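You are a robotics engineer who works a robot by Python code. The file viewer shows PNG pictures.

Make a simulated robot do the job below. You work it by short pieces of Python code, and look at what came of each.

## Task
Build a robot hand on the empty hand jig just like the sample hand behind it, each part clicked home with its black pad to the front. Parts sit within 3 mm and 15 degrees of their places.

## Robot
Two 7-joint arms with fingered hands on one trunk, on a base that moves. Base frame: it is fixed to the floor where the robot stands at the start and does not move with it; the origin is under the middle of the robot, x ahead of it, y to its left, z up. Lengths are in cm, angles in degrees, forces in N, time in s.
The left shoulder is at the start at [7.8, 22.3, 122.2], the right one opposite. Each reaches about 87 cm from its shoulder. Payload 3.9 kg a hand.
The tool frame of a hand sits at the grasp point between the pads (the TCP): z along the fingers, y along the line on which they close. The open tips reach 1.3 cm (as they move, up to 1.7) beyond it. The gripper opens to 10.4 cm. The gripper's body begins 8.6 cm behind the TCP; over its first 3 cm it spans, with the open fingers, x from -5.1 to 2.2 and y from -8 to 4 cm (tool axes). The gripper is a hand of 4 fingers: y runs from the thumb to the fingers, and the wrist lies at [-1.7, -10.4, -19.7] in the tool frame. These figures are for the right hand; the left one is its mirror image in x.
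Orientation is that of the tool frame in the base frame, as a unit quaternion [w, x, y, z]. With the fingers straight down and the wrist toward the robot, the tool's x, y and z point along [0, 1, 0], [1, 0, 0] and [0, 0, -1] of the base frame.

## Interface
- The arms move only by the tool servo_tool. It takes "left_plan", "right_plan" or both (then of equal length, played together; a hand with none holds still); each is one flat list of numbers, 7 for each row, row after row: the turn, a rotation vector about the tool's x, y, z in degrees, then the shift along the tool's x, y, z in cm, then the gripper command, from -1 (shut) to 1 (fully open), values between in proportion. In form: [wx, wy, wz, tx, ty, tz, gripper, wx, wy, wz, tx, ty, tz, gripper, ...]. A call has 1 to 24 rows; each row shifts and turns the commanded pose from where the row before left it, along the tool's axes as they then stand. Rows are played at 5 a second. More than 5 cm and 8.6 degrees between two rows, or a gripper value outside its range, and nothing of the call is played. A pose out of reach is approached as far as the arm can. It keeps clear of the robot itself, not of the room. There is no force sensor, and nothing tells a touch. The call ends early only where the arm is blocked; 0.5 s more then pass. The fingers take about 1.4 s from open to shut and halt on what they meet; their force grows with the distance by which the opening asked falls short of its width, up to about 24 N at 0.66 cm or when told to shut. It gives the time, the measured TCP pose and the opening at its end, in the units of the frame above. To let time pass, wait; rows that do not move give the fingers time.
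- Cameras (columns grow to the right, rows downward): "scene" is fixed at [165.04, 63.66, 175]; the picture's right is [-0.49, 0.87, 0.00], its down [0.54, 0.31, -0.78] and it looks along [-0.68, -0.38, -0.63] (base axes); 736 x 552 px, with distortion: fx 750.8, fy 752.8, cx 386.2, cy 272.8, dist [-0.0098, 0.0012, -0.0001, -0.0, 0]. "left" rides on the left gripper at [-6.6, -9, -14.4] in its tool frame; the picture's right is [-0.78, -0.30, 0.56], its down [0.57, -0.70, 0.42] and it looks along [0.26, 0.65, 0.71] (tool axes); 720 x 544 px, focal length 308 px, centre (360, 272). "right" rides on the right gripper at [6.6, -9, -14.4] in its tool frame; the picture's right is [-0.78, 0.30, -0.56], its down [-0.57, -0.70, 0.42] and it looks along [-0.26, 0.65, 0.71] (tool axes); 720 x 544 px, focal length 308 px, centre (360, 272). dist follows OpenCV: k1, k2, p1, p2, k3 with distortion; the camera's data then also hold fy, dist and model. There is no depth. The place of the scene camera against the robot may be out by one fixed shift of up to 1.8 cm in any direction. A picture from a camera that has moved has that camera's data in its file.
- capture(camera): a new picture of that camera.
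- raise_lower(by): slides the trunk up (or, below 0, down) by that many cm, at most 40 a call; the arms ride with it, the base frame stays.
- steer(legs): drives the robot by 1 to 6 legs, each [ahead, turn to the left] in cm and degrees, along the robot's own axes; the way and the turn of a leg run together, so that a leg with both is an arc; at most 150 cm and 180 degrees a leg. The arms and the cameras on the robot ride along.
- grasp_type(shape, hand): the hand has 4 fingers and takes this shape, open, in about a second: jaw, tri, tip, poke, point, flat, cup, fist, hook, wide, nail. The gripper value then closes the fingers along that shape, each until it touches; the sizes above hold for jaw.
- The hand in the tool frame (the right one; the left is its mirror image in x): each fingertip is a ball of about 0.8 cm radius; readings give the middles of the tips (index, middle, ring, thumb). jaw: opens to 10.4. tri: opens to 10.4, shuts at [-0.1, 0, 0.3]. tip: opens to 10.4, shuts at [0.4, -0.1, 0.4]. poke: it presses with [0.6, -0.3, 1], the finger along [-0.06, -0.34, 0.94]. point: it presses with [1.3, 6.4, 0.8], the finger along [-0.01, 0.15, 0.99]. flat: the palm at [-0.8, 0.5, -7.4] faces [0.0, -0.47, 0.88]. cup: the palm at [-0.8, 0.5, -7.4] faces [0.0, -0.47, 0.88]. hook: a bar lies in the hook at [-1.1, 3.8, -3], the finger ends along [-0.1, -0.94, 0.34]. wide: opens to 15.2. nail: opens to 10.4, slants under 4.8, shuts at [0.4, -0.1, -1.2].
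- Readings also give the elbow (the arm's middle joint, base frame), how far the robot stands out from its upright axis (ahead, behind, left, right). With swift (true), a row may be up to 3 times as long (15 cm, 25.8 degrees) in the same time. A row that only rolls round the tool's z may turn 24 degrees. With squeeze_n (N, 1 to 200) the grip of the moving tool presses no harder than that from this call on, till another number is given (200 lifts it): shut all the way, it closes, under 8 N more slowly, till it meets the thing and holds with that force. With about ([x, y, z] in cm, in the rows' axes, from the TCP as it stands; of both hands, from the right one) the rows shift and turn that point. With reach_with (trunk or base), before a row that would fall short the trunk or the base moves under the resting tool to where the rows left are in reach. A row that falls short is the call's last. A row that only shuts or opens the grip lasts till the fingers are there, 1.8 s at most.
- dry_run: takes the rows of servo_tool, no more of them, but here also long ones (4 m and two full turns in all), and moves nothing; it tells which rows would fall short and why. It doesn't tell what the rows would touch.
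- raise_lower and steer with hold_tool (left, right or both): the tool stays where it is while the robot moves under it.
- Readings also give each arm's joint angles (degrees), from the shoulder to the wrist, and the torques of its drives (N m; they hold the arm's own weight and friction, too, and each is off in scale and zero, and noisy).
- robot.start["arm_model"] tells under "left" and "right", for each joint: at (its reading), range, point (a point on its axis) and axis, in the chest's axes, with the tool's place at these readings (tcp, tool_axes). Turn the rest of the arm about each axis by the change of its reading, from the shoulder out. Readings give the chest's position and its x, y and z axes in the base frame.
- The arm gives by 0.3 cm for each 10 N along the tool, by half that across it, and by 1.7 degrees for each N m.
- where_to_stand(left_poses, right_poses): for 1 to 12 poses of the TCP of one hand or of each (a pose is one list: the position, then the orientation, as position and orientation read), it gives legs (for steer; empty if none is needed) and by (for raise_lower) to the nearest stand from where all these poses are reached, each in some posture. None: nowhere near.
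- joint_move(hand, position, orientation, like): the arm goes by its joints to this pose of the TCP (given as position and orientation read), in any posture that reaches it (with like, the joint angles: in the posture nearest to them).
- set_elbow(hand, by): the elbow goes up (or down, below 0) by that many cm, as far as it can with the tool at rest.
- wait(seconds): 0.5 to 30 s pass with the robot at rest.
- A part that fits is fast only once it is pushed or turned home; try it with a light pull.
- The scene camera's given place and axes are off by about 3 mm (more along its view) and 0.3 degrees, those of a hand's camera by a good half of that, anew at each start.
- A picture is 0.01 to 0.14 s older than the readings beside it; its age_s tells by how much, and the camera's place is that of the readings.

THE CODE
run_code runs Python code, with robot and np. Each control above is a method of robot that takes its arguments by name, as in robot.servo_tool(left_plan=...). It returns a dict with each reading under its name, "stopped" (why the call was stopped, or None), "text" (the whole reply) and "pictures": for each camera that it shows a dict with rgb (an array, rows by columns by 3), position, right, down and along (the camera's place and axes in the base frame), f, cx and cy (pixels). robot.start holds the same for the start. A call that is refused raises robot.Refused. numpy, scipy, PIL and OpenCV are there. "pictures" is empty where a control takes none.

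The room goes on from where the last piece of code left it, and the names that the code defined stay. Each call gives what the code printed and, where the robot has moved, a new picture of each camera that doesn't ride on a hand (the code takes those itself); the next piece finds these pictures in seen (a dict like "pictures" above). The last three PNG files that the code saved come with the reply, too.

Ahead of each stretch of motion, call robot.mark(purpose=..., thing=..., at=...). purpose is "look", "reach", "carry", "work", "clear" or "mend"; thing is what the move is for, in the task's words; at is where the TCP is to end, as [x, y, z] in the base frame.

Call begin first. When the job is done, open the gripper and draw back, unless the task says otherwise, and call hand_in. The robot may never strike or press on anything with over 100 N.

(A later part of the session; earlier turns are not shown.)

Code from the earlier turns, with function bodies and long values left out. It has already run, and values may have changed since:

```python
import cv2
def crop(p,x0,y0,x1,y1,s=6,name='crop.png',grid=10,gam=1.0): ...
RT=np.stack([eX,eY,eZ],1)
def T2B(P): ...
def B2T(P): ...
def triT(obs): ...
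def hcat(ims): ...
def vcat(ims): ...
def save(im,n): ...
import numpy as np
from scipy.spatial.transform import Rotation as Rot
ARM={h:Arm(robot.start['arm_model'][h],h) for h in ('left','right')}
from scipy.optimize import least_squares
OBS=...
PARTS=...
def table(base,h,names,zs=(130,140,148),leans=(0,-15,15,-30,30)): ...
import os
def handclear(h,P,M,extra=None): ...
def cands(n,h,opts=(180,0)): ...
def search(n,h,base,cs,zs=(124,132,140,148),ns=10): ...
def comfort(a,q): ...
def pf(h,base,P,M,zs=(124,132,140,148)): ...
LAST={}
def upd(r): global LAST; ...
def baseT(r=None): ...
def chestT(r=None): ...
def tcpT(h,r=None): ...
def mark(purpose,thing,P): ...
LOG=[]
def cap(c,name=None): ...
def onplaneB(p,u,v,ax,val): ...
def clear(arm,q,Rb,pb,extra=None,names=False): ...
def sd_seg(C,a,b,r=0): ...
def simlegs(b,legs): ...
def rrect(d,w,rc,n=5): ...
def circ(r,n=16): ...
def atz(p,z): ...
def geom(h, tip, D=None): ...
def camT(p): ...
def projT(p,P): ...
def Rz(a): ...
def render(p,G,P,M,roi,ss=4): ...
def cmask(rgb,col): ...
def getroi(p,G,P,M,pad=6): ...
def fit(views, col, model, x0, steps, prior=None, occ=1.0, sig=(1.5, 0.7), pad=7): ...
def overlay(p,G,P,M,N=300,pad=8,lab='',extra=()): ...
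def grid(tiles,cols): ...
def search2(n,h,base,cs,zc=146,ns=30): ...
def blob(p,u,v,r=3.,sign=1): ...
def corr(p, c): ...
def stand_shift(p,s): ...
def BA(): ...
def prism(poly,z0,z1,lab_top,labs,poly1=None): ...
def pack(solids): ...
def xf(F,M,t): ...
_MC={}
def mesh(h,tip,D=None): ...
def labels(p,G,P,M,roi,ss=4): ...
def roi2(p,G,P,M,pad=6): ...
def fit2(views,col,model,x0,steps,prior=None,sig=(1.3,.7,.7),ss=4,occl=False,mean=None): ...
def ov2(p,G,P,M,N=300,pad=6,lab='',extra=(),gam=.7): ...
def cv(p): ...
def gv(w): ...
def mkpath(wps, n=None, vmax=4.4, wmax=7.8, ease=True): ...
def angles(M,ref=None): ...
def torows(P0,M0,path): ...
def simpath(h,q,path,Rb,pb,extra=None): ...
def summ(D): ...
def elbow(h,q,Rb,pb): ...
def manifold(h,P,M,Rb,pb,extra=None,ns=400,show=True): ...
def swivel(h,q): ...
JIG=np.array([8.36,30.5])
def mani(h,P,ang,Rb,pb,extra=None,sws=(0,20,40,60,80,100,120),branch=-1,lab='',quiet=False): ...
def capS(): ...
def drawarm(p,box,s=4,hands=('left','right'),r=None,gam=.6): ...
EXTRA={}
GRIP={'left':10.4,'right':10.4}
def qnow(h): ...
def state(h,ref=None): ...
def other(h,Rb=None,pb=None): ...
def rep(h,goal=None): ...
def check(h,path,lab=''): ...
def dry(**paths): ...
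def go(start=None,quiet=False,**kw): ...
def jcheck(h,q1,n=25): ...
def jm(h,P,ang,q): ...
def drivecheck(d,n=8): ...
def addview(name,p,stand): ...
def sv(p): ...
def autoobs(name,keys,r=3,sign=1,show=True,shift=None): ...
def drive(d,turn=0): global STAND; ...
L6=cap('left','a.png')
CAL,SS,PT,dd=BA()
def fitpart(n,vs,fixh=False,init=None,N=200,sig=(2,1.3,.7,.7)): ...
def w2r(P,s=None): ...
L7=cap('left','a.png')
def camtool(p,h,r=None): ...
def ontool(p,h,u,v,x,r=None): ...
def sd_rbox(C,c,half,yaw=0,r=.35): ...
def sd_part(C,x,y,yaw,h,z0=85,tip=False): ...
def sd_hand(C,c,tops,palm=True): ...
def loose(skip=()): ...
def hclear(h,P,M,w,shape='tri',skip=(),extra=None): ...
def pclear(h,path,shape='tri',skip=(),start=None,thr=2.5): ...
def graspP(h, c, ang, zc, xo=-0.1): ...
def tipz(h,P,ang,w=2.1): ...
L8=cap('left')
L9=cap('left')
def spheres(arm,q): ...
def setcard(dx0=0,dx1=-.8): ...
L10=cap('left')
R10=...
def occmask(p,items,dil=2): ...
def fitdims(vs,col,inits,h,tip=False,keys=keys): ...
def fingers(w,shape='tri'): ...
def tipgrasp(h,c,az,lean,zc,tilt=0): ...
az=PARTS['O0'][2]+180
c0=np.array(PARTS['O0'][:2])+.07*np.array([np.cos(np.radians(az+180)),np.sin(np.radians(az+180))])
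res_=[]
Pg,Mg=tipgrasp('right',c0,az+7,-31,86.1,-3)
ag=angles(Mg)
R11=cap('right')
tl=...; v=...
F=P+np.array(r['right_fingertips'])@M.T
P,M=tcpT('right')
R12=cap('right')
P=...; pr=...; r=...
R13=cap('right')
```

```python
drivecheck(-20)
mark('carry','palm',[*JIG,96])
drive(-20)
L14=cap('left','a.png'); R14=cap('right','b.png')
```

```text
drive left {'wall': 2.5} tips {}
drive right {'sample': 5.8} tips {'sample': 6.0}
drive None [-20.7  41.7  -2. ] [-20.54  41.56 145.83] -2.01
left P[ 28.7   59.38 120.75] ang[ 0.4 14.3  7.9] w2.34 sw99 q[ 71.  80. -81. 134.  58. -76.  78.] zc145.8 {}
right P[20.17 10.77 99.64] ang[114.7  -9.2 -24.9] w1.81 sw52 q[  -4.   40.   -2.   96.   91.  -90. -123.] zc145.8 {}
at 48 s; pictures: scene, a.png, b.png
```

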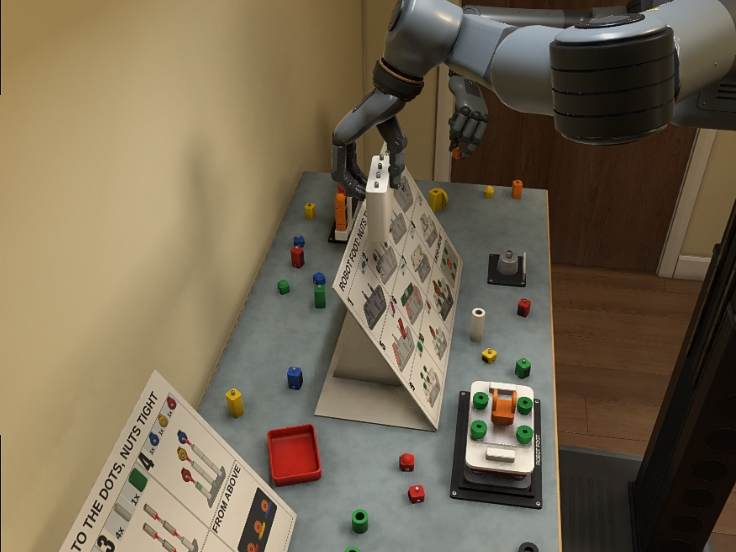

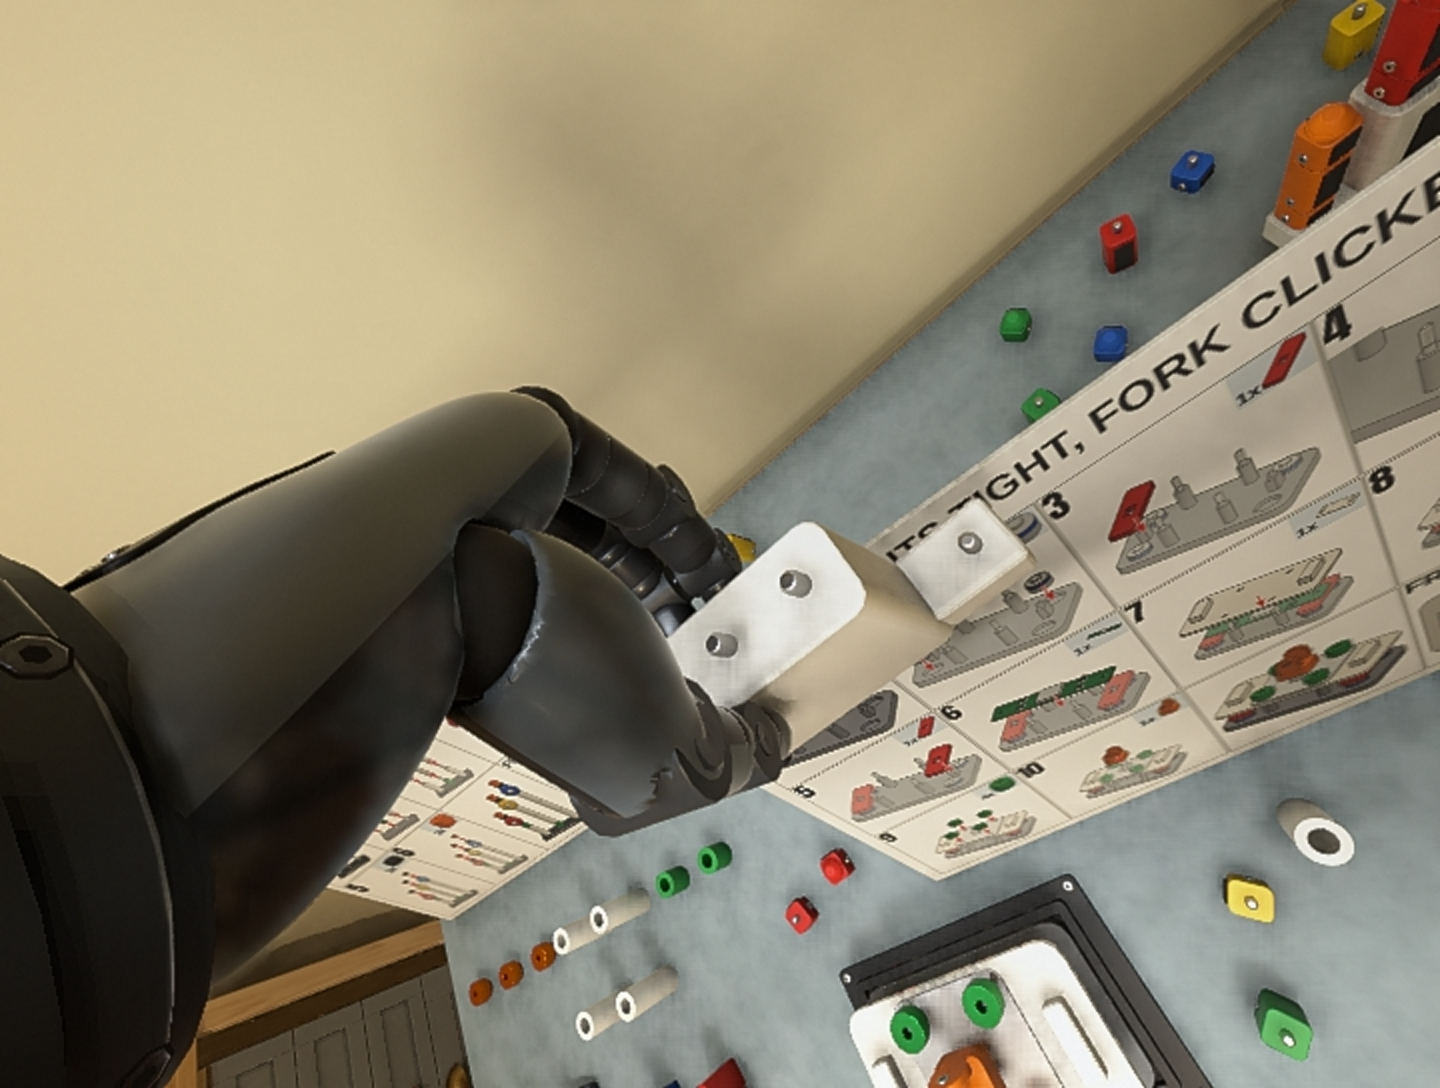

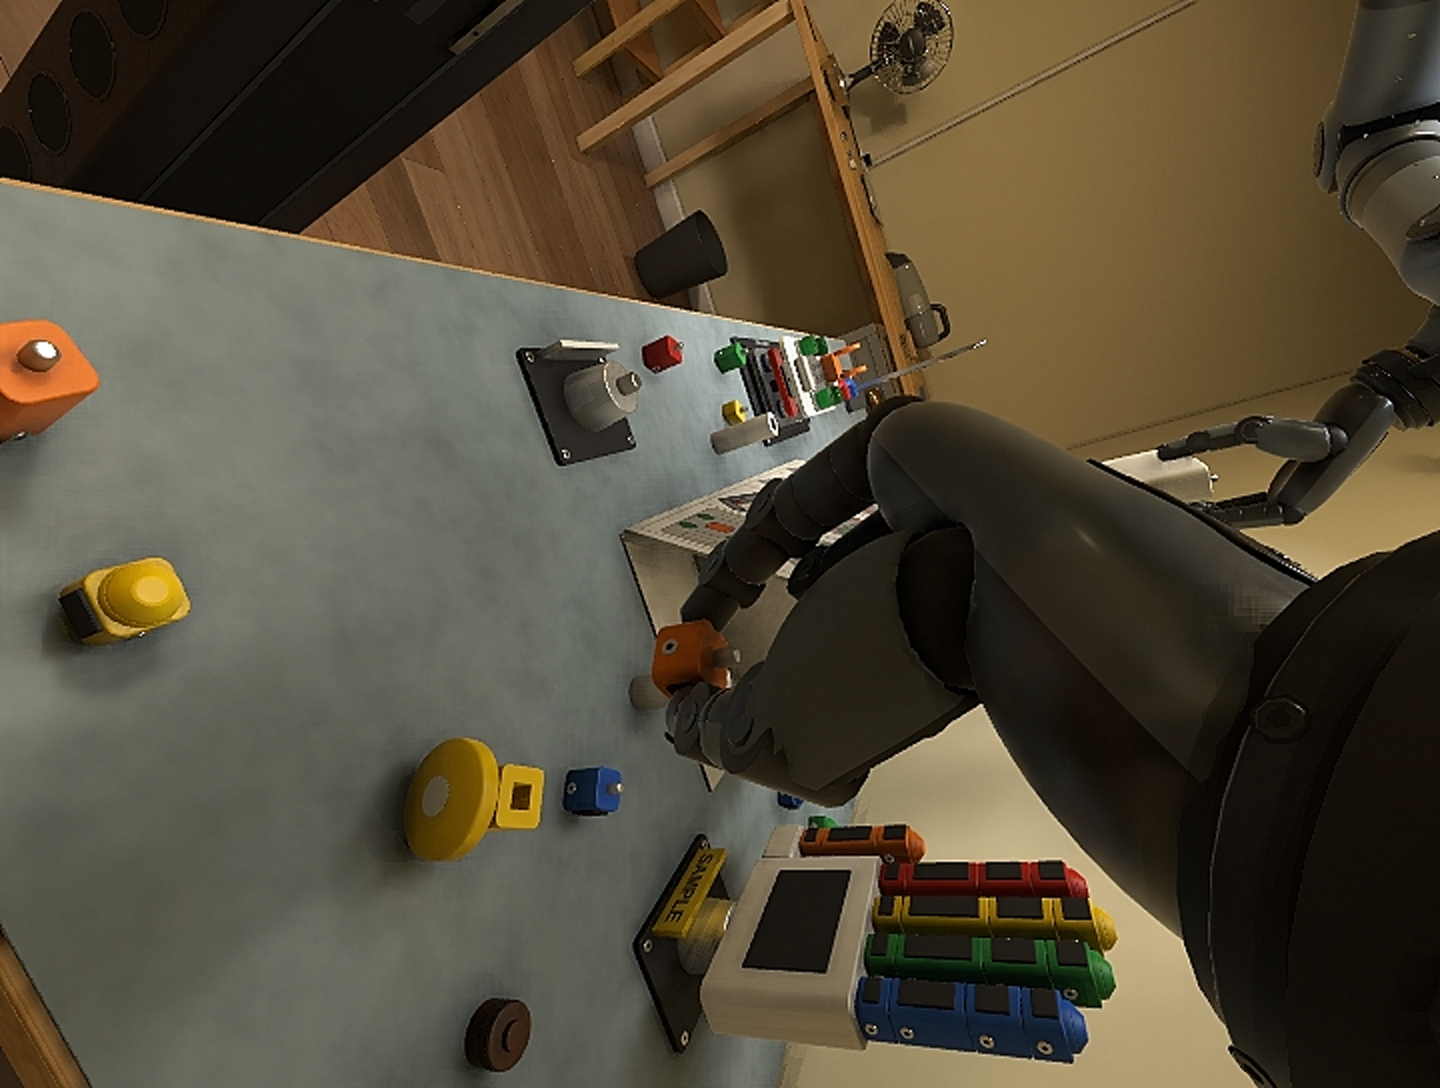

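```python
src9=r'''
PD=dict(t=2.8,W=10.,h=8.,rc=.5,lt=2.4,ll=8.25,lh=2.2,so=7.05,pt=.14,pw=3.6,p0=1.7,p1=6.4)
def palmmesh(D=None):
    # frame: origin bottom centre of the body, x = pad normal, thumb ledge toward -y
    D=D or PD; key=('palm',tuple(D.values()))
    if key in _MC: return _MC[key]
    labs=[]
    for k in range(4): labs+=[2+3*k,2+3*k,3+3*k,3+3*k,4+3*k]
    l2=[18+k//5*1 if k%5<4 else 22+k//5 for k in range(20)]
    led=rrect(D['lt'],D['ll']-4.9,.25)+[0,-(D['ll']+4.9)/2]
    def stud(y,z): return (prism(circ(.3,12)+[0,y],z,z+.52,17,16)[:-1]+prism(circ(.3,12)+[0,y],z+.52,z+.64,17,16,circ(.2,12)+[0,y]),None)
    A=[(prism(led,0,D['lh'],15,l2),np.array([0,-.2,0.])),(stud(-D['so'],D['lh'])[0],np.array([0,-.2,0.]))]
    B=[(prism(rrect(D['t'],D['W'],D['rc']),0,D['h'],1,labs),None),(prism(np.array([[D['t']/2,-D['pw']],[D['t']/2+D['pt'],-D['pw']],[D['t']/2+D['pt'],D['pw']],[D['t']/2,D['pw']]]),D['p0'],D['p1'],14,14),np.array([1.,0,0]))]+[stud(y,D['h']) for y in (-3.75,-1.25,1.25,3.75)]
    _MC[key]=pack(B+A); return _MC[key]
def darkmask(p,thr=95,dil=2):
    # the robot's own fingers: large dark grey areas
    a=cv2.GaussianBlur(p['rgb'],(0,0),1).astype(float); m=((a.max(2)<thr)&(a.max(2)-a.min(2)<30)).astype(np.uint8)
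    m=cv2.morphologyEx(m,cv2.MORPH_OPEN,np.ones((9,9))); q=dict(p); q['occ']=cv2.dilate(m,np.ones((2*dil+1,2*dil+1))).astype(float); return q
def polymask(p,polys):
    m=np.zeros(p['rgb'].shape[:2],np.uint8) if 'occ' not in p else p['occ'].astype(np.uint8).copy()
    for pl in polys: cv2.fillPoly(m,[np.array(pl,np.int32)],1)
    q=dict(p); q['occ']=m.astype(float); return q
CAMT={}
def toolpose(p):
    # tool pose (T frame) implied by this picture's own camera pose
    h=p['cam']; c,A=CAMT[h]; Ac=RT.T@np.stack([p['right0'],p['down0'],p['along0']],1); M=Rot.from_matrix(Ac@A.T).as_matrix(); return B2T(p['position0'])-M@c,M
def hv(p):
    # calibrated view whose pose is the mean of the camera reading and the TCP reading
    h=p['cam']; c,A=CAMT[h]; P1,M1=tcpT(h,p['read']); Ac=RT.T@np.stack([p['right'],p['down'],p['along']],1); M2=Rot.from_matrix(Ac@A.T).as_matrix(); P2=B2T(p['position'])-M2@c
    M=Rot.from_matrix([M1,M2]).mean().as_matrix(); P=(P1+P2)/2
    q=dict(p); q['position']=T2B(P+M@c); q['right'],q['down'],q['along']=(RT@M@A).T; q=corr(q,CAL[h]); q['tool']=(P,M); return q
'''
open('vis3.py','w').write(src9); exec(src9)
np.set_printoptions(precision=3)
for h in ARM:
    ps=[p for p in LOG if p['cam']==h and p['read']]; cs=np.array([camtool(p,h,p['read'])[0] for p in ps]); As=Rot.from_matrix([camtool(p,h,p['read'])[1] for p in ps])
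    CAMT[h]=(cs.mean(0),As.mean().as_matrix()); print(h,len(ps),cs.mean(0),cs.std(0),np.degrees((As*As.mean().inv()).as_rotvec()).std(0))
np.set_printoptions(precision=2)
thumbL=[(0,200),(285,270),(320,300),(348,345),(380,349),(398,360),(410,385),(405,425),(340,440),(0,544)]
v8=polymask(hv(L8),[thumbL,[(250,180),(345,215),(375,275),(330,320),(280,300)]]); v7=polymask(hv(L7),[[(0,200),(300,280),(345,340),(372,372),(410,378),(410,430),(0,544)]])
pk=['t','h','rc','lt','ll','lh','so','W']
def model(v,i):
    D=dict(PD); D.update({k:round(float(x),4) for k,x in zip(pk,v)}); o=len(pk); return palmmesh(D),np.array([v[o]+v[o+3+3*i],v[o+1]+v[o+4+3*i],85+v[o+5+3*i]]),Rz(v[o+2])
vs=[v8,v7,hv(L6)]
v,c=fit2(vs,None,model,[PD[k] for k in pk]+[48.1,58.4,.5]+[0]*9,[.04]*len(pk)+[.04,.04,.5]+[.04]*9,prior=[1]*len(pk)+[0,0,0]+[4]*9,sig=(1.5,1,.7),ss=3)
print({k:float(round(x,2)) for k,x in zip(pk,v)},v[len(pk):],c); PDfit=dict(zip(pk,map(float,v)))
save(hcat([ov2(p,*model(v,i),N=520,gam=1) for i,p in enumerate(vs)]),'a.png')
```

```text
left 11 [ -6.673  -8.985 -14.432] [0.099 0.124 0.109] [0.096 0.047 0.068]
right 14 [  6.672  -8.995 -14.422] [0.07  0.043 0.074] [0.069 0.1   0.091]
{'t': 2.76, 'h': 7.54, 'rc': 0.5, 'lt': 2.41, 'll': 8.21, 'lh': 1.39, 'so': 7.08, 'W': 9.94} [48.19 58.49 -0.01 -0.01 -0.01  0.24 -0.01 -0.04  0.19  0.02  0.04  0.02] 1562.229248046875
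at 48 s; pictures: a.png
```

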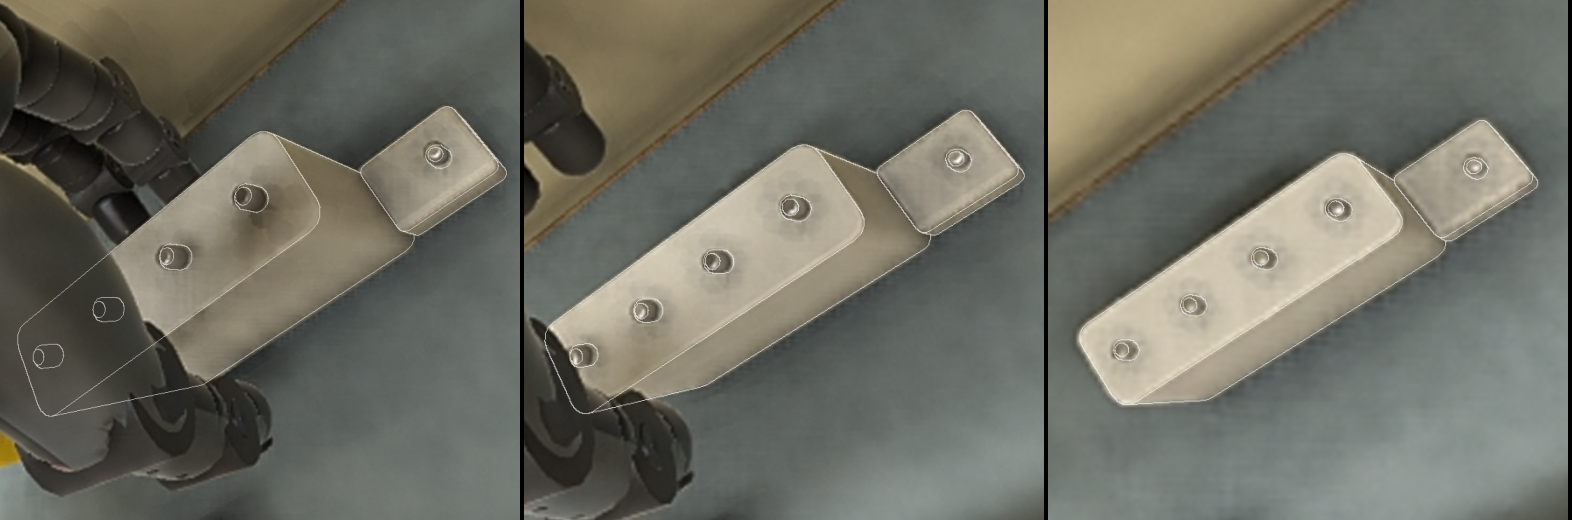

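```python
PD.update(t=2.76,W=9.96,h=7.6,lh=1.45,ll=8.2,so=7.07)
def rv(v): return Rot.from_rotvec(np.radians(v)).as_matrix()
def fitheld(views,col,G,Pin,Min,tools,prior=(1,1,1,.05,.05,.05),sig=(1.5,1,.7),N=450,gam=.7,cz=0,ss=4,occl=False):
    # part pose in the tool frame; turns about the point cz above the part's origin
    c=np.array([0,0,cz])
    def inh(v): M=rv(v[3:6])@Min; return Pin+Min@c+v[:3]-M@c,M
    def model(v,i):
        p,m=inh(v); P,M=tools[i]; return G,P+M@p,M@m
    v,cost=fit2(views,col,model,np.zeros(6),[.04]*3+[1.]*3,prior=prior,sig=sig,ss=ss,occl=occl)
    return inh(v),v,[ov2(p,*model(v,i),N=N,gam=gam) for i,p in enumerate(views)]
P,M=hv(L9)['tool']; Pin=M.T@(np.array([47.95,58.5,85.15])-P); Min=M.T@Rz(-1)
thumbC=[(0,200),(285,270),(320,300),(345,340),(365,352),(385,350),(398,365),(398,390),(340,425),(0,544)]
fingC=[(250,180),(345,225),(375,280),(332,322),(280,300)]
v10=polymask(hv(L10),[thumbC,fingC,[(400,360),(430,360),(430,382),(400,382)]])
(PinP,MinP),v,tl=fitheld([v10],None,palmmesh(),Pin,Min,[v10['tool']],cz=6.5,gam=1,prior=(2,2,2,.05,.05,.05)); print(v,PinP)
P,M=tcpT('left'); print('palm now',P+M@PinP,Rot.from_matrix(M@MinP).as_euler('xyz',degrees=True))
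S14=capS(); v14=hv(L14)
tl+=[ov2(v14,palmmesh(),v14['tool'][0]+v14['tool'][1]@PinP,v14['tool'][1]@MinP,N=450,gam=1),ov2(S14,palmmesh(),P+M@PinP,M@MinP,N=450,gam=1)]
save(hcat(tl),'a.png')
def toolfor(Pp,Mp,Pin,Min): M=Mp@Min.T; return np.array(Pp)-M@Pin,M
JIG=np.array([8.34,30.47]); ZJ=88.35
Pt,Mt=toolfor([*JIG,ZJ+4],Rz(180),PinP,MinP); at=angles(Mt,-180); print(Pt,at)
P,ang,_=state('left')
pl=mkpath([(P,ang,0),([24,52,120],ang+[-35,0,0],0),([15,38,112],at+[70,0,0],0),(Pt+[0,.5,3.5],at+[12,0,0],0),(Pt,at,0)]); qs=check('left',pl); dry(left=pl)
def heldclear(path,Pin,Min,G,extra=None):
    V=np.array([P+(Pin+G['V'][::5]@Min.T)@M.T for P,M,w in path]); return summ({k:f(V) for k,f in {**OBS,'loose':loose(),**EXTRA,**(extra or {})}.items()})
print(heldclear(pl,PinP,MinP,palmmesh())); print(qs[::3].round(0))
```

```text
[-0.09 -0.3  -0.14  2.33 -0.16 -4.35] [-0.84  1.03  5.92]
palm now [ 28.24  59.37 114.7 ] [0.94 1.97 4.02]
[ 8.08 30.39 98.41] [-183.33   12.27    7.11]
 left 25 rows; ik err 0.01 comfort 2.0 end q [  73.   16. -103.  102.   92.  -54.  -88.] sw 96.0 {}
dry left every row is in reach | left fingertips at the last pose, as now bent (base frame): [[54.7, 29.7, 98.5], [52.9, 28.9, 98.8], [51.1, 28.2, 99.4], [55.4, 25.7, 99.6]]
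{'card': 4.5, 'loose': 5.8}
[[  71.   80.  -81.  136.   58.  -75.   75.]
 [  71.   77.  -83.  140.   55.  -69.   61.]
 [  71.   73.  -85.  142.   54.  -63.   45.]
 [  72.   66.  -88.  141.   55.  -56.   26.]
 [  73.   58.  -92.  137.   60.  -49.    5.]
 [  76.   48.  -95.  131.   70.  -46.  -18.]
 [  77.   36.  -98.  124.   78.  -46.  -41.]
 [  76.   24. -101.  113.   88.  -50.  -67.]
 [  73.   16. -103.  102.   92.  -54.  -88.]]
at 48 s; pictures: scene, a.png
```

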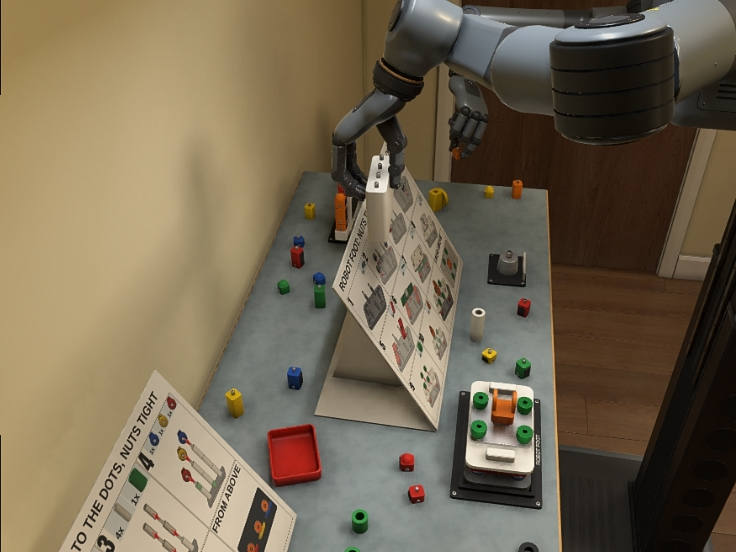

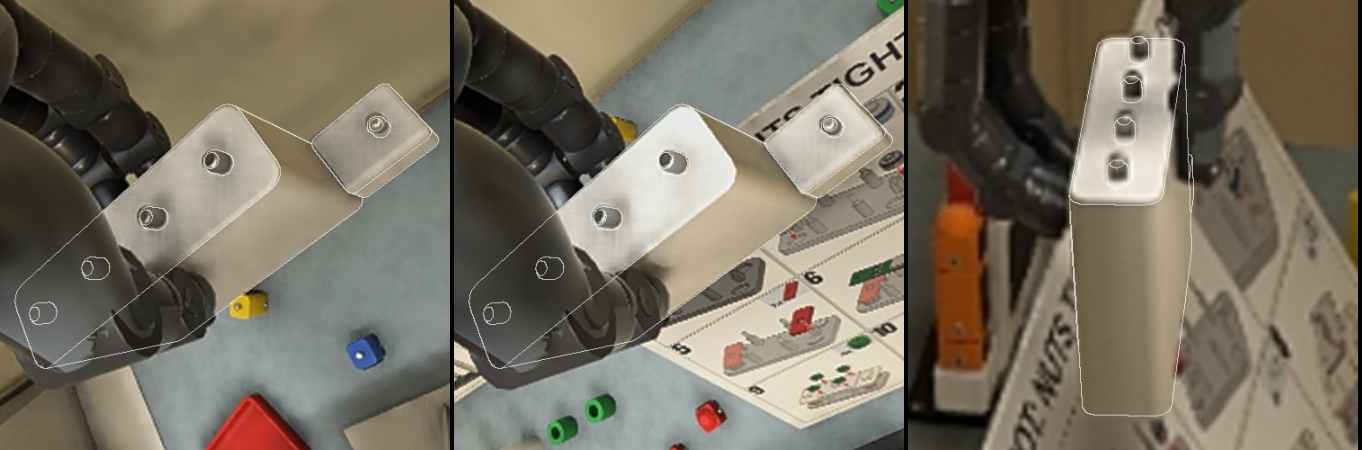

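```python
pl=mkpath([(P,ang,0),([25,48,118.5],ang+[-45,0,0],0),([15,36,110],at+[70,0,0],0),(Pt+[0,.3,3],at+[12,0,0],0),(Pt,at,0)],wmax=8.3); qs=check('left',pl); print(heldclear(pl,PinP,MinP,palmmesh()))
mark('carry','palm',Pt-[0,0,4])
r=go(left=pl)
L15=cap('left','a.png'); R15=cap('right'); S15=capS()
P,M=tcpT('left')
save(hcat([ov2(p,palmmesh(),P+M@PinP,M@MinP,N=600,pad=25,gam=.8) for p in (hv(R15),S15)]),'b.png')
```

```text
left 24 rows; ik err 0.01 comfort 8.0 end q [  75.   16. -104.  102.   94.  -53.  -88.] sw 98.0 {}
{'card': 3.5, 'strut': 5.8, 'loose': 5.8}
left P[ 7.7  30.44 98.46] ang[176.1  12.4   7.4] w2.37 sw98 q[  75.   16. -104.  102.   94.  -53.  -89.] zc145.9 {} err[-0.38  0.05  0.05] [-0.3 -0.1 -0.6]
at 53 s; pictures: scene, a.png, b.png
```

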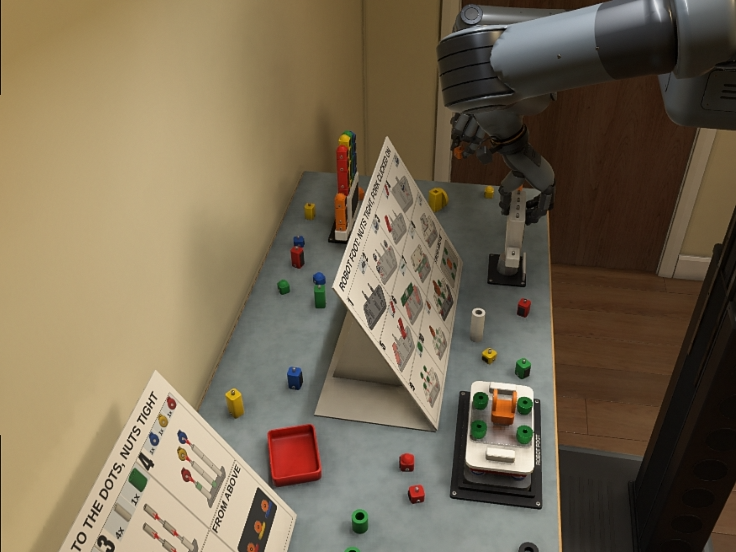

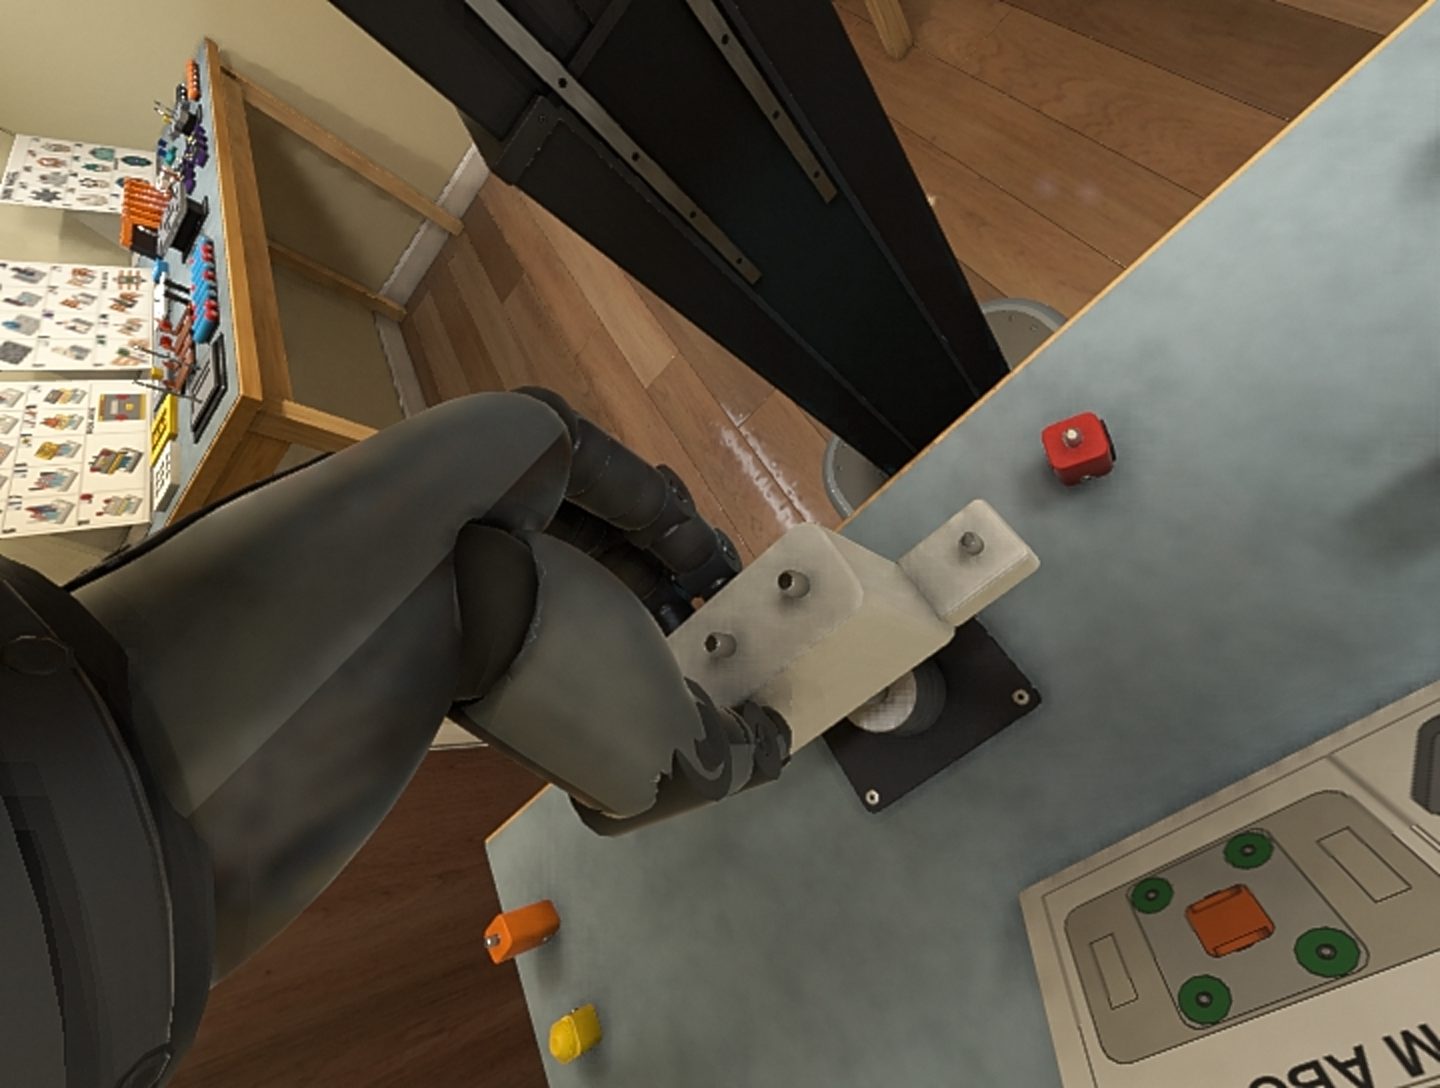

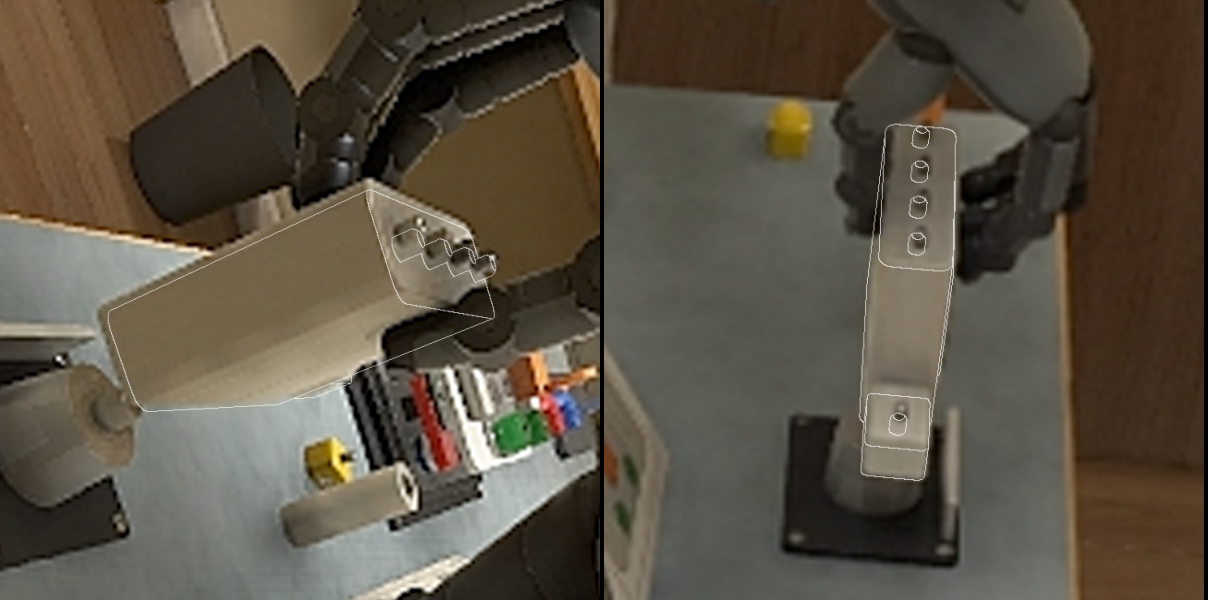

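```python
def screw(p,u,r):
    # centre of a bright ring: best centre of symmetry near u
    g=p['rgb'].astype(np.float32).mean(2); n=int(np.ceil(r))*2+1; c=n//2; yy,xx=np.mgrid[:n,:n]; m=np.clip(r+.5-np.hypot(xx-c,yy-c),0,1); best=None; u=np.array(u,float)
    for step,k in ((.5,5),(.1,5)):
        for dx in np.arange(-k,k+1)*step:
            for dy in np.arange(-k,k+1)*step:
                a=np.sqrt(cv2.getRectSubPix(g,(n,n),(float(u[0]+dx),float(u[1]+dy)))); a=a-(a*m).sum()/m.sum(); s=(m*a*a[::-1,::-1]).sum()/np.sqrt((m*a*a).sum())
                if best is None or s>best[0]: best=(s,u+[dx,dy])
        u=best[1]
    return u
def mk(p,u,u0=None,lab='',k=10):
    t=cv2.warpAffine(p['rgb'],np.array([[1/k,0,u[0]-80/k],[0,1/k,u[1]-80/k]]),(160,160),flags=cv2.INTER_CUBIC|cv2.WARP_INVERSE_MAP); t=(255*(t/255.)**.7).astype(np.uint8)
    cv2.drawMarker(t,(80,80),(255,0,255),0,8,1)
    if u0 is not None: cv2.drawMarker(t,tuple(int(x) for x in 80+k*(np.array(u0)-u)),(0,255,0),1,6,1)
    cv2.putText(t,lab,(3,14),0,.45,(0,255,255),1); return t
def tie(p,keys,tiles=None):
    us=[]
    for k in keys:
        u0=projT(p,PT[k]); d=np.linalg.norm(camT(p)-PT[k]); u=screw(p,u0,max(2.3,.4*p['f']/d)); us.append(u)
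        if tiles is not None: tiles.append(mk(p,u,u0,k))
    def sh(d): q=dict(p); q['position']=p['position']+RT@d; return q
    s=least_squares(lambda d:np.r_[np.concatenate([projT(sh(d),PT[k])-u for k,u in zip(keys,us)])/.3,d/[.2,.2,.1]],np.zeros(3))
    print('tie',p['cam'],s.x.round(2),(s.fun[:-3]*.3).round(1)); return sh(s.x),dict(zip(keys,us))
t=[]; vL,uL=tie(hv(L15),['jbl','jbr'],t); vR,uR=tie(hv(R15),['jbl','jbr','jfr'],t); vS,uS=tie(S15,['jbl','jfl'],t)
P,M=hv(L15)['tool']; P0=P+M@PinP; M0=M@MinP; print(P0)
a=crop(R15,290,130,420,230,6,'x.png',gam=.7); b=crop(S15,490,180,545,290,6,'x.png',gam=.8)
save(vcat([grid(t,7),hcat([a,b])]),'a.png'); os.remove('x.png')
```

```text
tie left [ 0.01 -0.01  0.03] [ 0.1 -0.1 -0.1  0.1]
tie right [ 0.02  0.09 -0.07] [ 0.2 -2.4 -0.   1.1 -0.2  0.9]
tie scene [ 0.02 -0.48  0.15] [-0.1 -0.1  0.1 -0.3]
[ 7.93 30.34 92.46]
at 53 s; pictures: a.png
```

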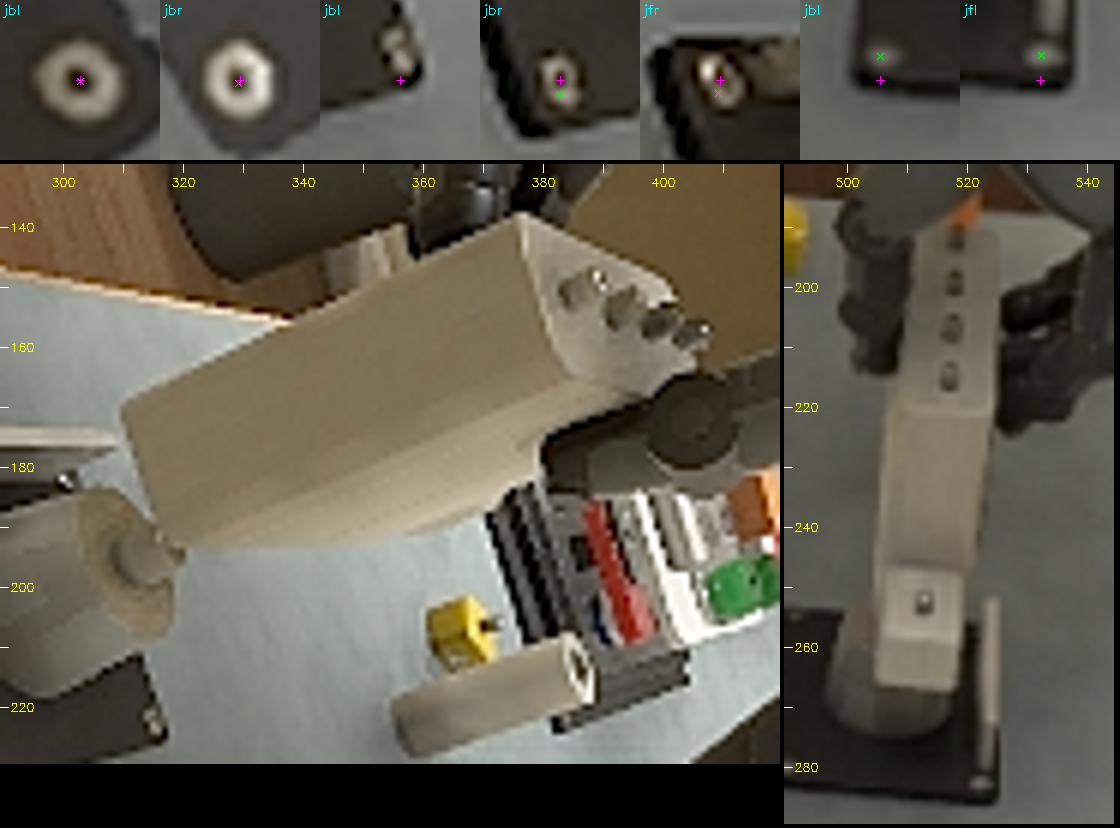

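```python
t=[]; vR,uR=tie(hv(R15),['jbr','jfr'],t); vS=S15
mL=polymask(vL,[thumbC,fingC]); mR=polymask(vR,[[(372,170),(400,160),(430,158),(430,215),(366,215),(368,190)],[(350,120),(400,120),(375,136),(355,146)]]); mS=polymask(vS,[[(495,180),(545,180),(545,191),(511,191),(509,214),(495,214)],[(526,190),(545,190),(545,228),(525,228)]])
vs=[mL,mR,mS]; pk=['h','lh','t','so']
def model(v,i):
    D=dict(PD); D.update({k:round(float(x),4) for k,x in zip(pk,v[6:])}); return palmmesh(D),P0+v[:3],rv(v[3:6])@M0
v,c=fit2(vs,None,model,[-.15,0,-.1,0,0,0,7.8,1.9,2.76,7.07],[.04]*3+[.5]*3+[.04]*4,prior=[0]*6+[.5]*4,sig=(1.5,1,.7,.7),ss=4); print(v,c)
print('palm',P0+v[:3],Rot.from_matrix(rv(v[3:6])@M0).as_euler('xyz',degrees=True))
save(hcat([ov2(p,*model(v,i),N=520,gam=.8) for i,p in enumerate(vs)]),'a.png')
for k,uS_,uR_,uL_ in [('R',(516.9,214.7),(404.5,158),(396,292)),('Y',(517.5,206.8),(399.8,155.8),(359,322)),('O',(512.8,252.6),None,(485.5,271))]:
    print(k,triT([(vS,*uS_),(vL,*uL_)]+([(vR,*uR_)] if uR_ else [])))
```

```text
tie right [ 0.15 -0.07 -0.02] [ 0.   0.1 -0.  -0. ]
[ 0.05 -0.02 -0.22  0.29 -0.6  -0.09  7.82  1.68  2.77  7.  ] 1007.8108520507812
palm [ 7.98 30.32 92.23] [ -0.03   0.68 179.42]
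R (array([  7.95,  34.07, 100.39]), [0.08, 0.04, 0.06])
Y (array([  7.89,  31.6 , 100.46]), [0.08, 0.01, 0.07])
O (array([ 8.02, 37.45, 94.59]), [0.06, 0.06])
at 53 s; pictures: a.png
```

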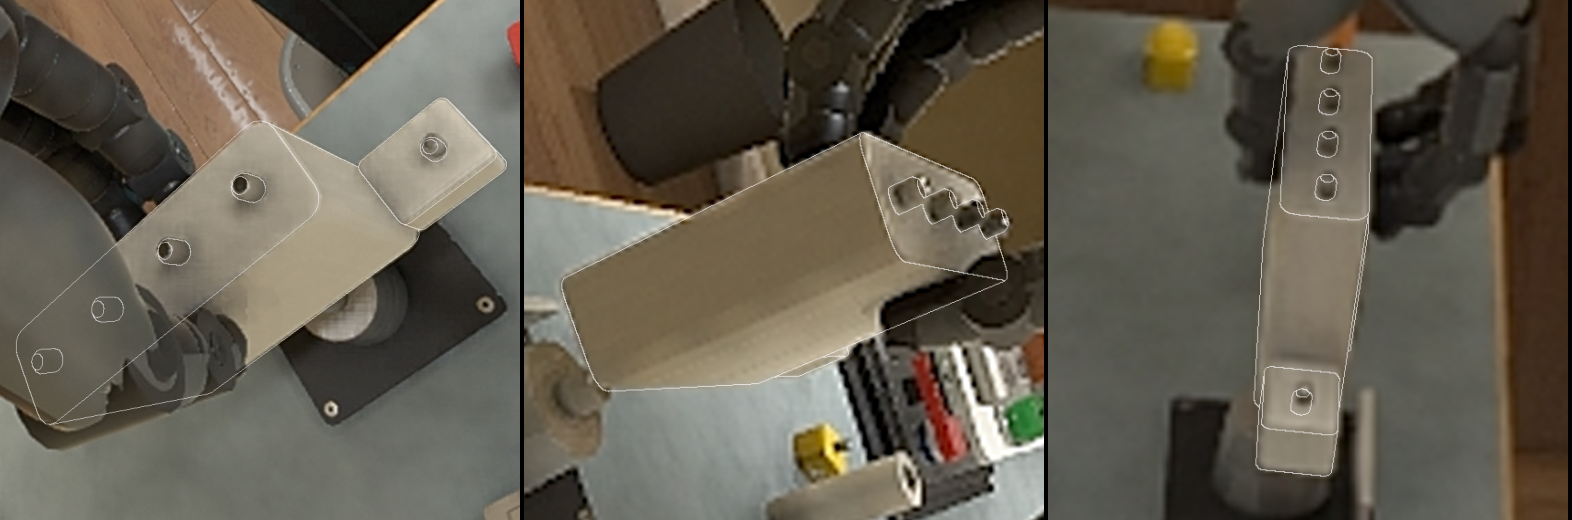

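```python
PD.update(h=7.85,lh=2.0,so=7.07,t=2.77)
Pp,Mp=P0+v[:3],rv(v[3:6])@M0
P,M=tcpT('left'); PinP,MinP=M.T@(Pp-P),M.T@Mp
Pt,Mt=toolfor([*JIG,ZJ+1.5],Rz(180),PinP,MinP); at=angles(Mt,-180)
P,ang,_=state('left',-180)
pl=mkpath([(P,ang,0),(Pt+[0,0,.7],at,0),(Pt,at,0)],vmax=1.1)
r=go(left=pl)
def palmfit(init):
    Lx=cap('left'); Rx=cap('right'); Sx=capS()
    vL=hv(Lx); vR,_=tie(hv(Rx),['jbr','jfr'])
    def fmask(p):
        Ph,Mh=tcpT('left'); fp,fr=fingers(2.5,'jaw'); C=Ph+(fp*[-1,1,1])@Mh.T; m=np.zeros(p['rgb'].shape[:2],np.uint8)
        for c,k in zip(C,fr):
            u=projT(p,c); cv2.circle(m,(int(u[0]),int(u[1])),int((k+.3)*p['f']/((T2B(c)-p['position'])@p['along'])+1),1,-1)
        q=dict(p); q['occ']=m.astype(float); return q
    vs=[polymask(vL,[thumbC,fingC]),fmask(vR),fmask(Sx)]
    def model(v,i): return palmmesh(),init[0]+v[:3],rv(v[3:6])@init[1]
    v,c=fit2(vs,None,model,np.zeros(6),[.04]*3+[.5]*3,sig=(1.5,1,.7)); Pp,Mp=model(v,0)[1:]
    print('palm',Pp,Rot.from_matrix(Mp).as_euler('xyz',degrees=True),'delta',v[:3])
    save(hcat([ov2(p,*model(v,i),N=520,pad=18,gam=.8) for i,p in enumerate(vs)]),'a.png'); return Pp,Mp,(Lx,Rx,Sx)
P,M=tcpT('left'); Pp,Mp,vv=palmfit((P+M@PinP,M@MinP)); print(LAST['left_joint torques'])
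```

```text
left P[ 8.07 30.45 96.19] ang[177.1  11.7   7.4] w2.37 sw97 q[  72.   14. -105.   98.   94.  -52.  -92.] zc145.9 {} err[-0.07 -0.14  0.11] [ 0.1 -0.1  0.3]
tie right [ 0.15 -0.06 -0.01] [-0.1  0.1  0.1 -0.1]
palm [ 8.37 30.41 89.85] [   0.15   -0.35 -179.87] delta [ 0.09  0.07 -0.11]
[12.68, 1.08, 8.76, 3.51, -0.36, 0.01, 0.14]
at 54 s; pictures: scene, a.png
```

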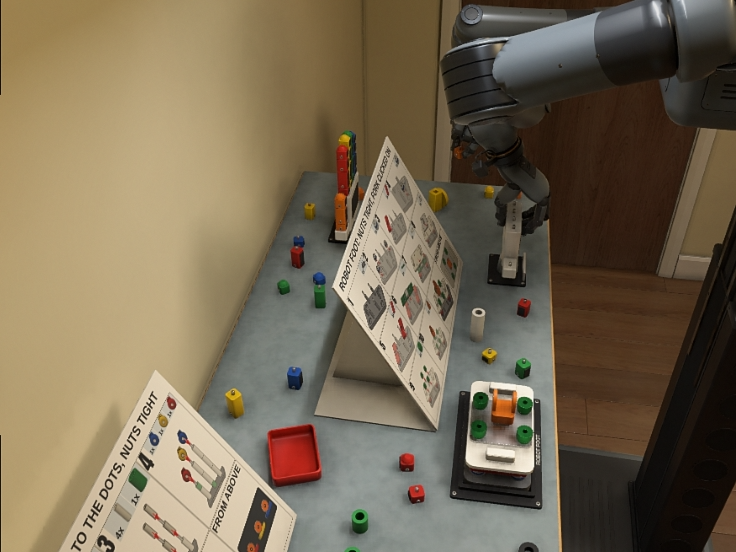

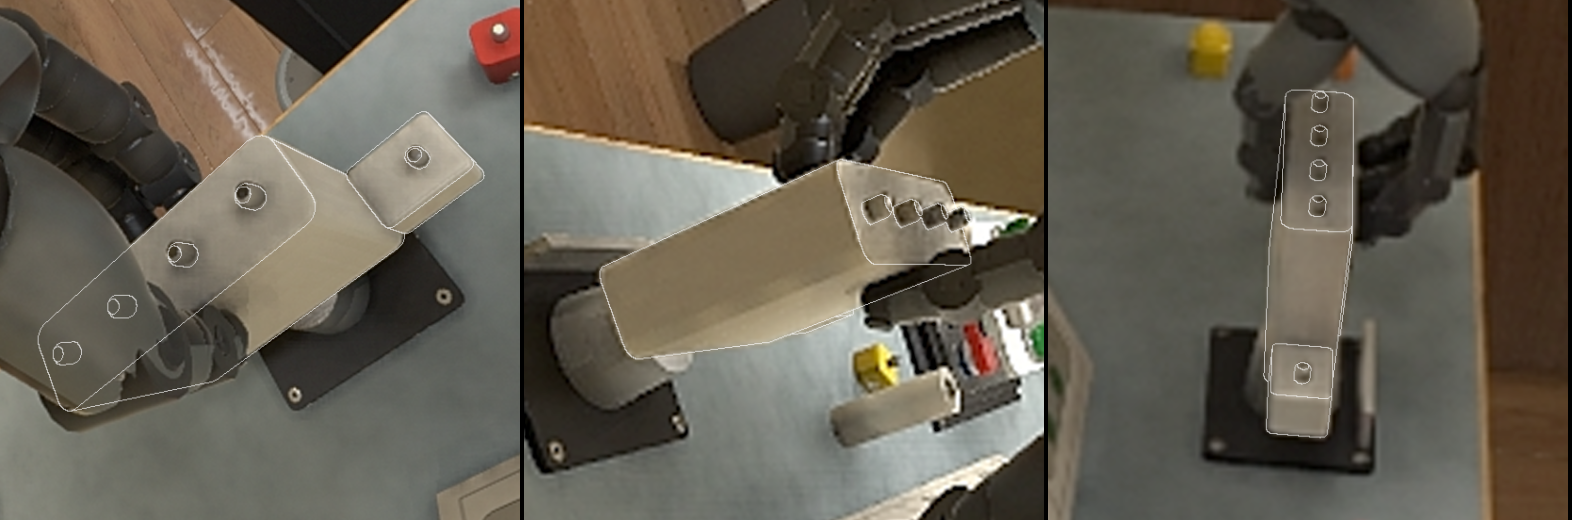

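```python
def rel(h,deltas,w=None,**kw):
    # deltas: cumulative shifts (T frame), one per row; optional 4th number = opening
    P,M=tcpT(h); w=GRIP[h] if w is None else w
    return go(quiet=True,**{h:[(P+np.array(d[:3],float),M,d[3] if len(d)>3 else w) for d in deltas]},**kw)
def tau(h): return np.array(LAST[h+'_joint torques'],float)
def force(h,t0):
    t,Mc,P_,A_=ARM[h].fk(qnow(h)); J=np.cross(A_,(t-P_)/100); Rb,_=chestT(); w=np.array([1,1,1,1.3,3,3,3.])
    return Rb@np.linalg.lstsq(J*w[:,None],(tau(h)-t0)*w,rcond=None)[0]
t0=tau('left'); Pa=tcpT('left')[0]
mark('work','palm',Pa-[0,0,1.6])
r=rel('left',[(-.03,.05,-.35),(-.03,.05,-.7),(-.03,.05,-1.05),(-.03,.05,-1.35),(-.03,.05,-1.6)])
print(tcpT('left')[0]-Pa,'force',force('left',t0),LAST['left_fingertips'],LAST['left_gripper_width'])
P,M=tcpT('left'); Pp,Mp,vv=palmfit((Pp+P-Pa,Mp))
```

```text
[ 0.1   0.06 -1.45] force [-0.51  0.51 -8.41] [[-0.93, 1.97, 0.36], [1.16, 1.88, 0.4], [3.09, 1.88, -0.06], [0.06, -2.18, 0.27]] 2.4
tie right [ 0.16 -0.01 -0.04] [-0.1 -0.1  0.   0.1]
palm [ 8.44 30.53 88.54] [  -0.58    0.1  -179.82] delta [-0.03  0.06  0.13]
at 55 s; pictures: scene, a.png
```

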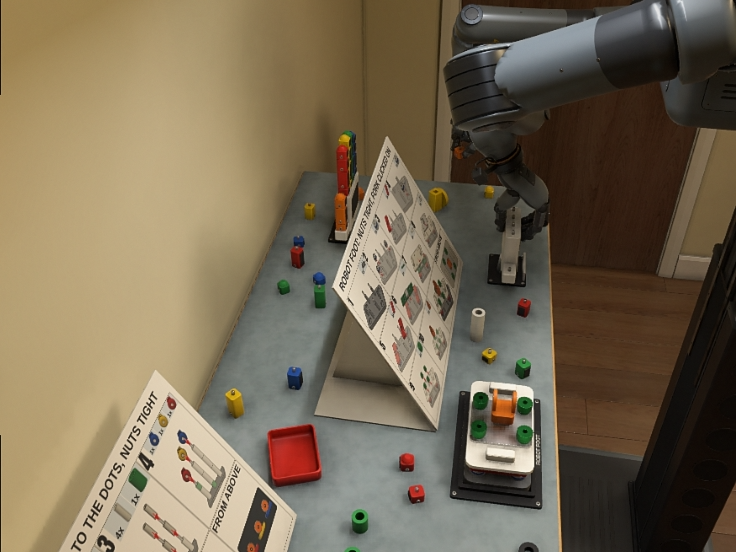

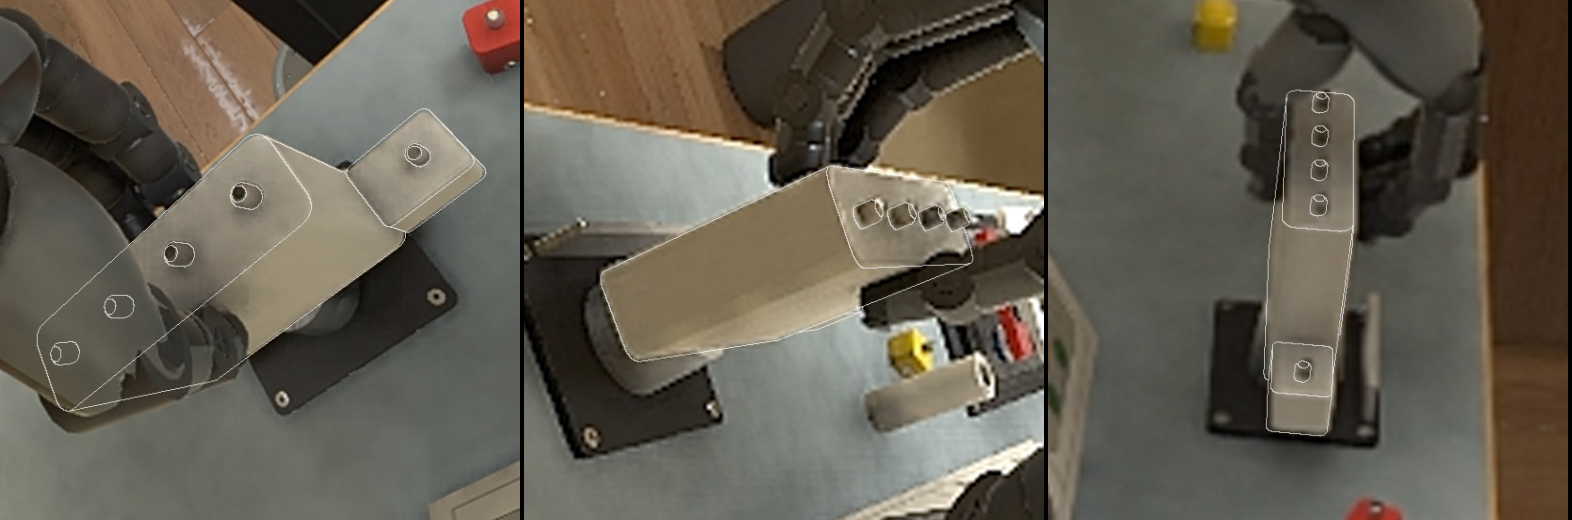

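```python
Pb=tcpT('left')[0]
r=rel('left',[(0,0,-.25),(0,0,-.5)])
print(tcpT('left')[0]-Pa,'force',force('left',t0),LAST['left_fingertips'],LAST['left_gripper_width'])
Pp,Mp,vv=palmfit((Pp,Mp))
```

```text
[-0.13  0.05 -1.45] force [ -0.15   0.37 -16.48] [[-0.73, 1.86, 0.33], [1.13, 1.83, 0.24], [3.11, 1.72, -0.05], [0.06, -2.18, 0.27]] 2.43
tie right [ 0.21 -0.18 -0.1 ] [-0.1 -0.   0.   0.1]
palm [ 8.37 30.59 88.58] [  -0.72   -0.03 -179.86] delta [-0.07  0.06  0.05]
at 56 s; pictures: scene, a.png
```

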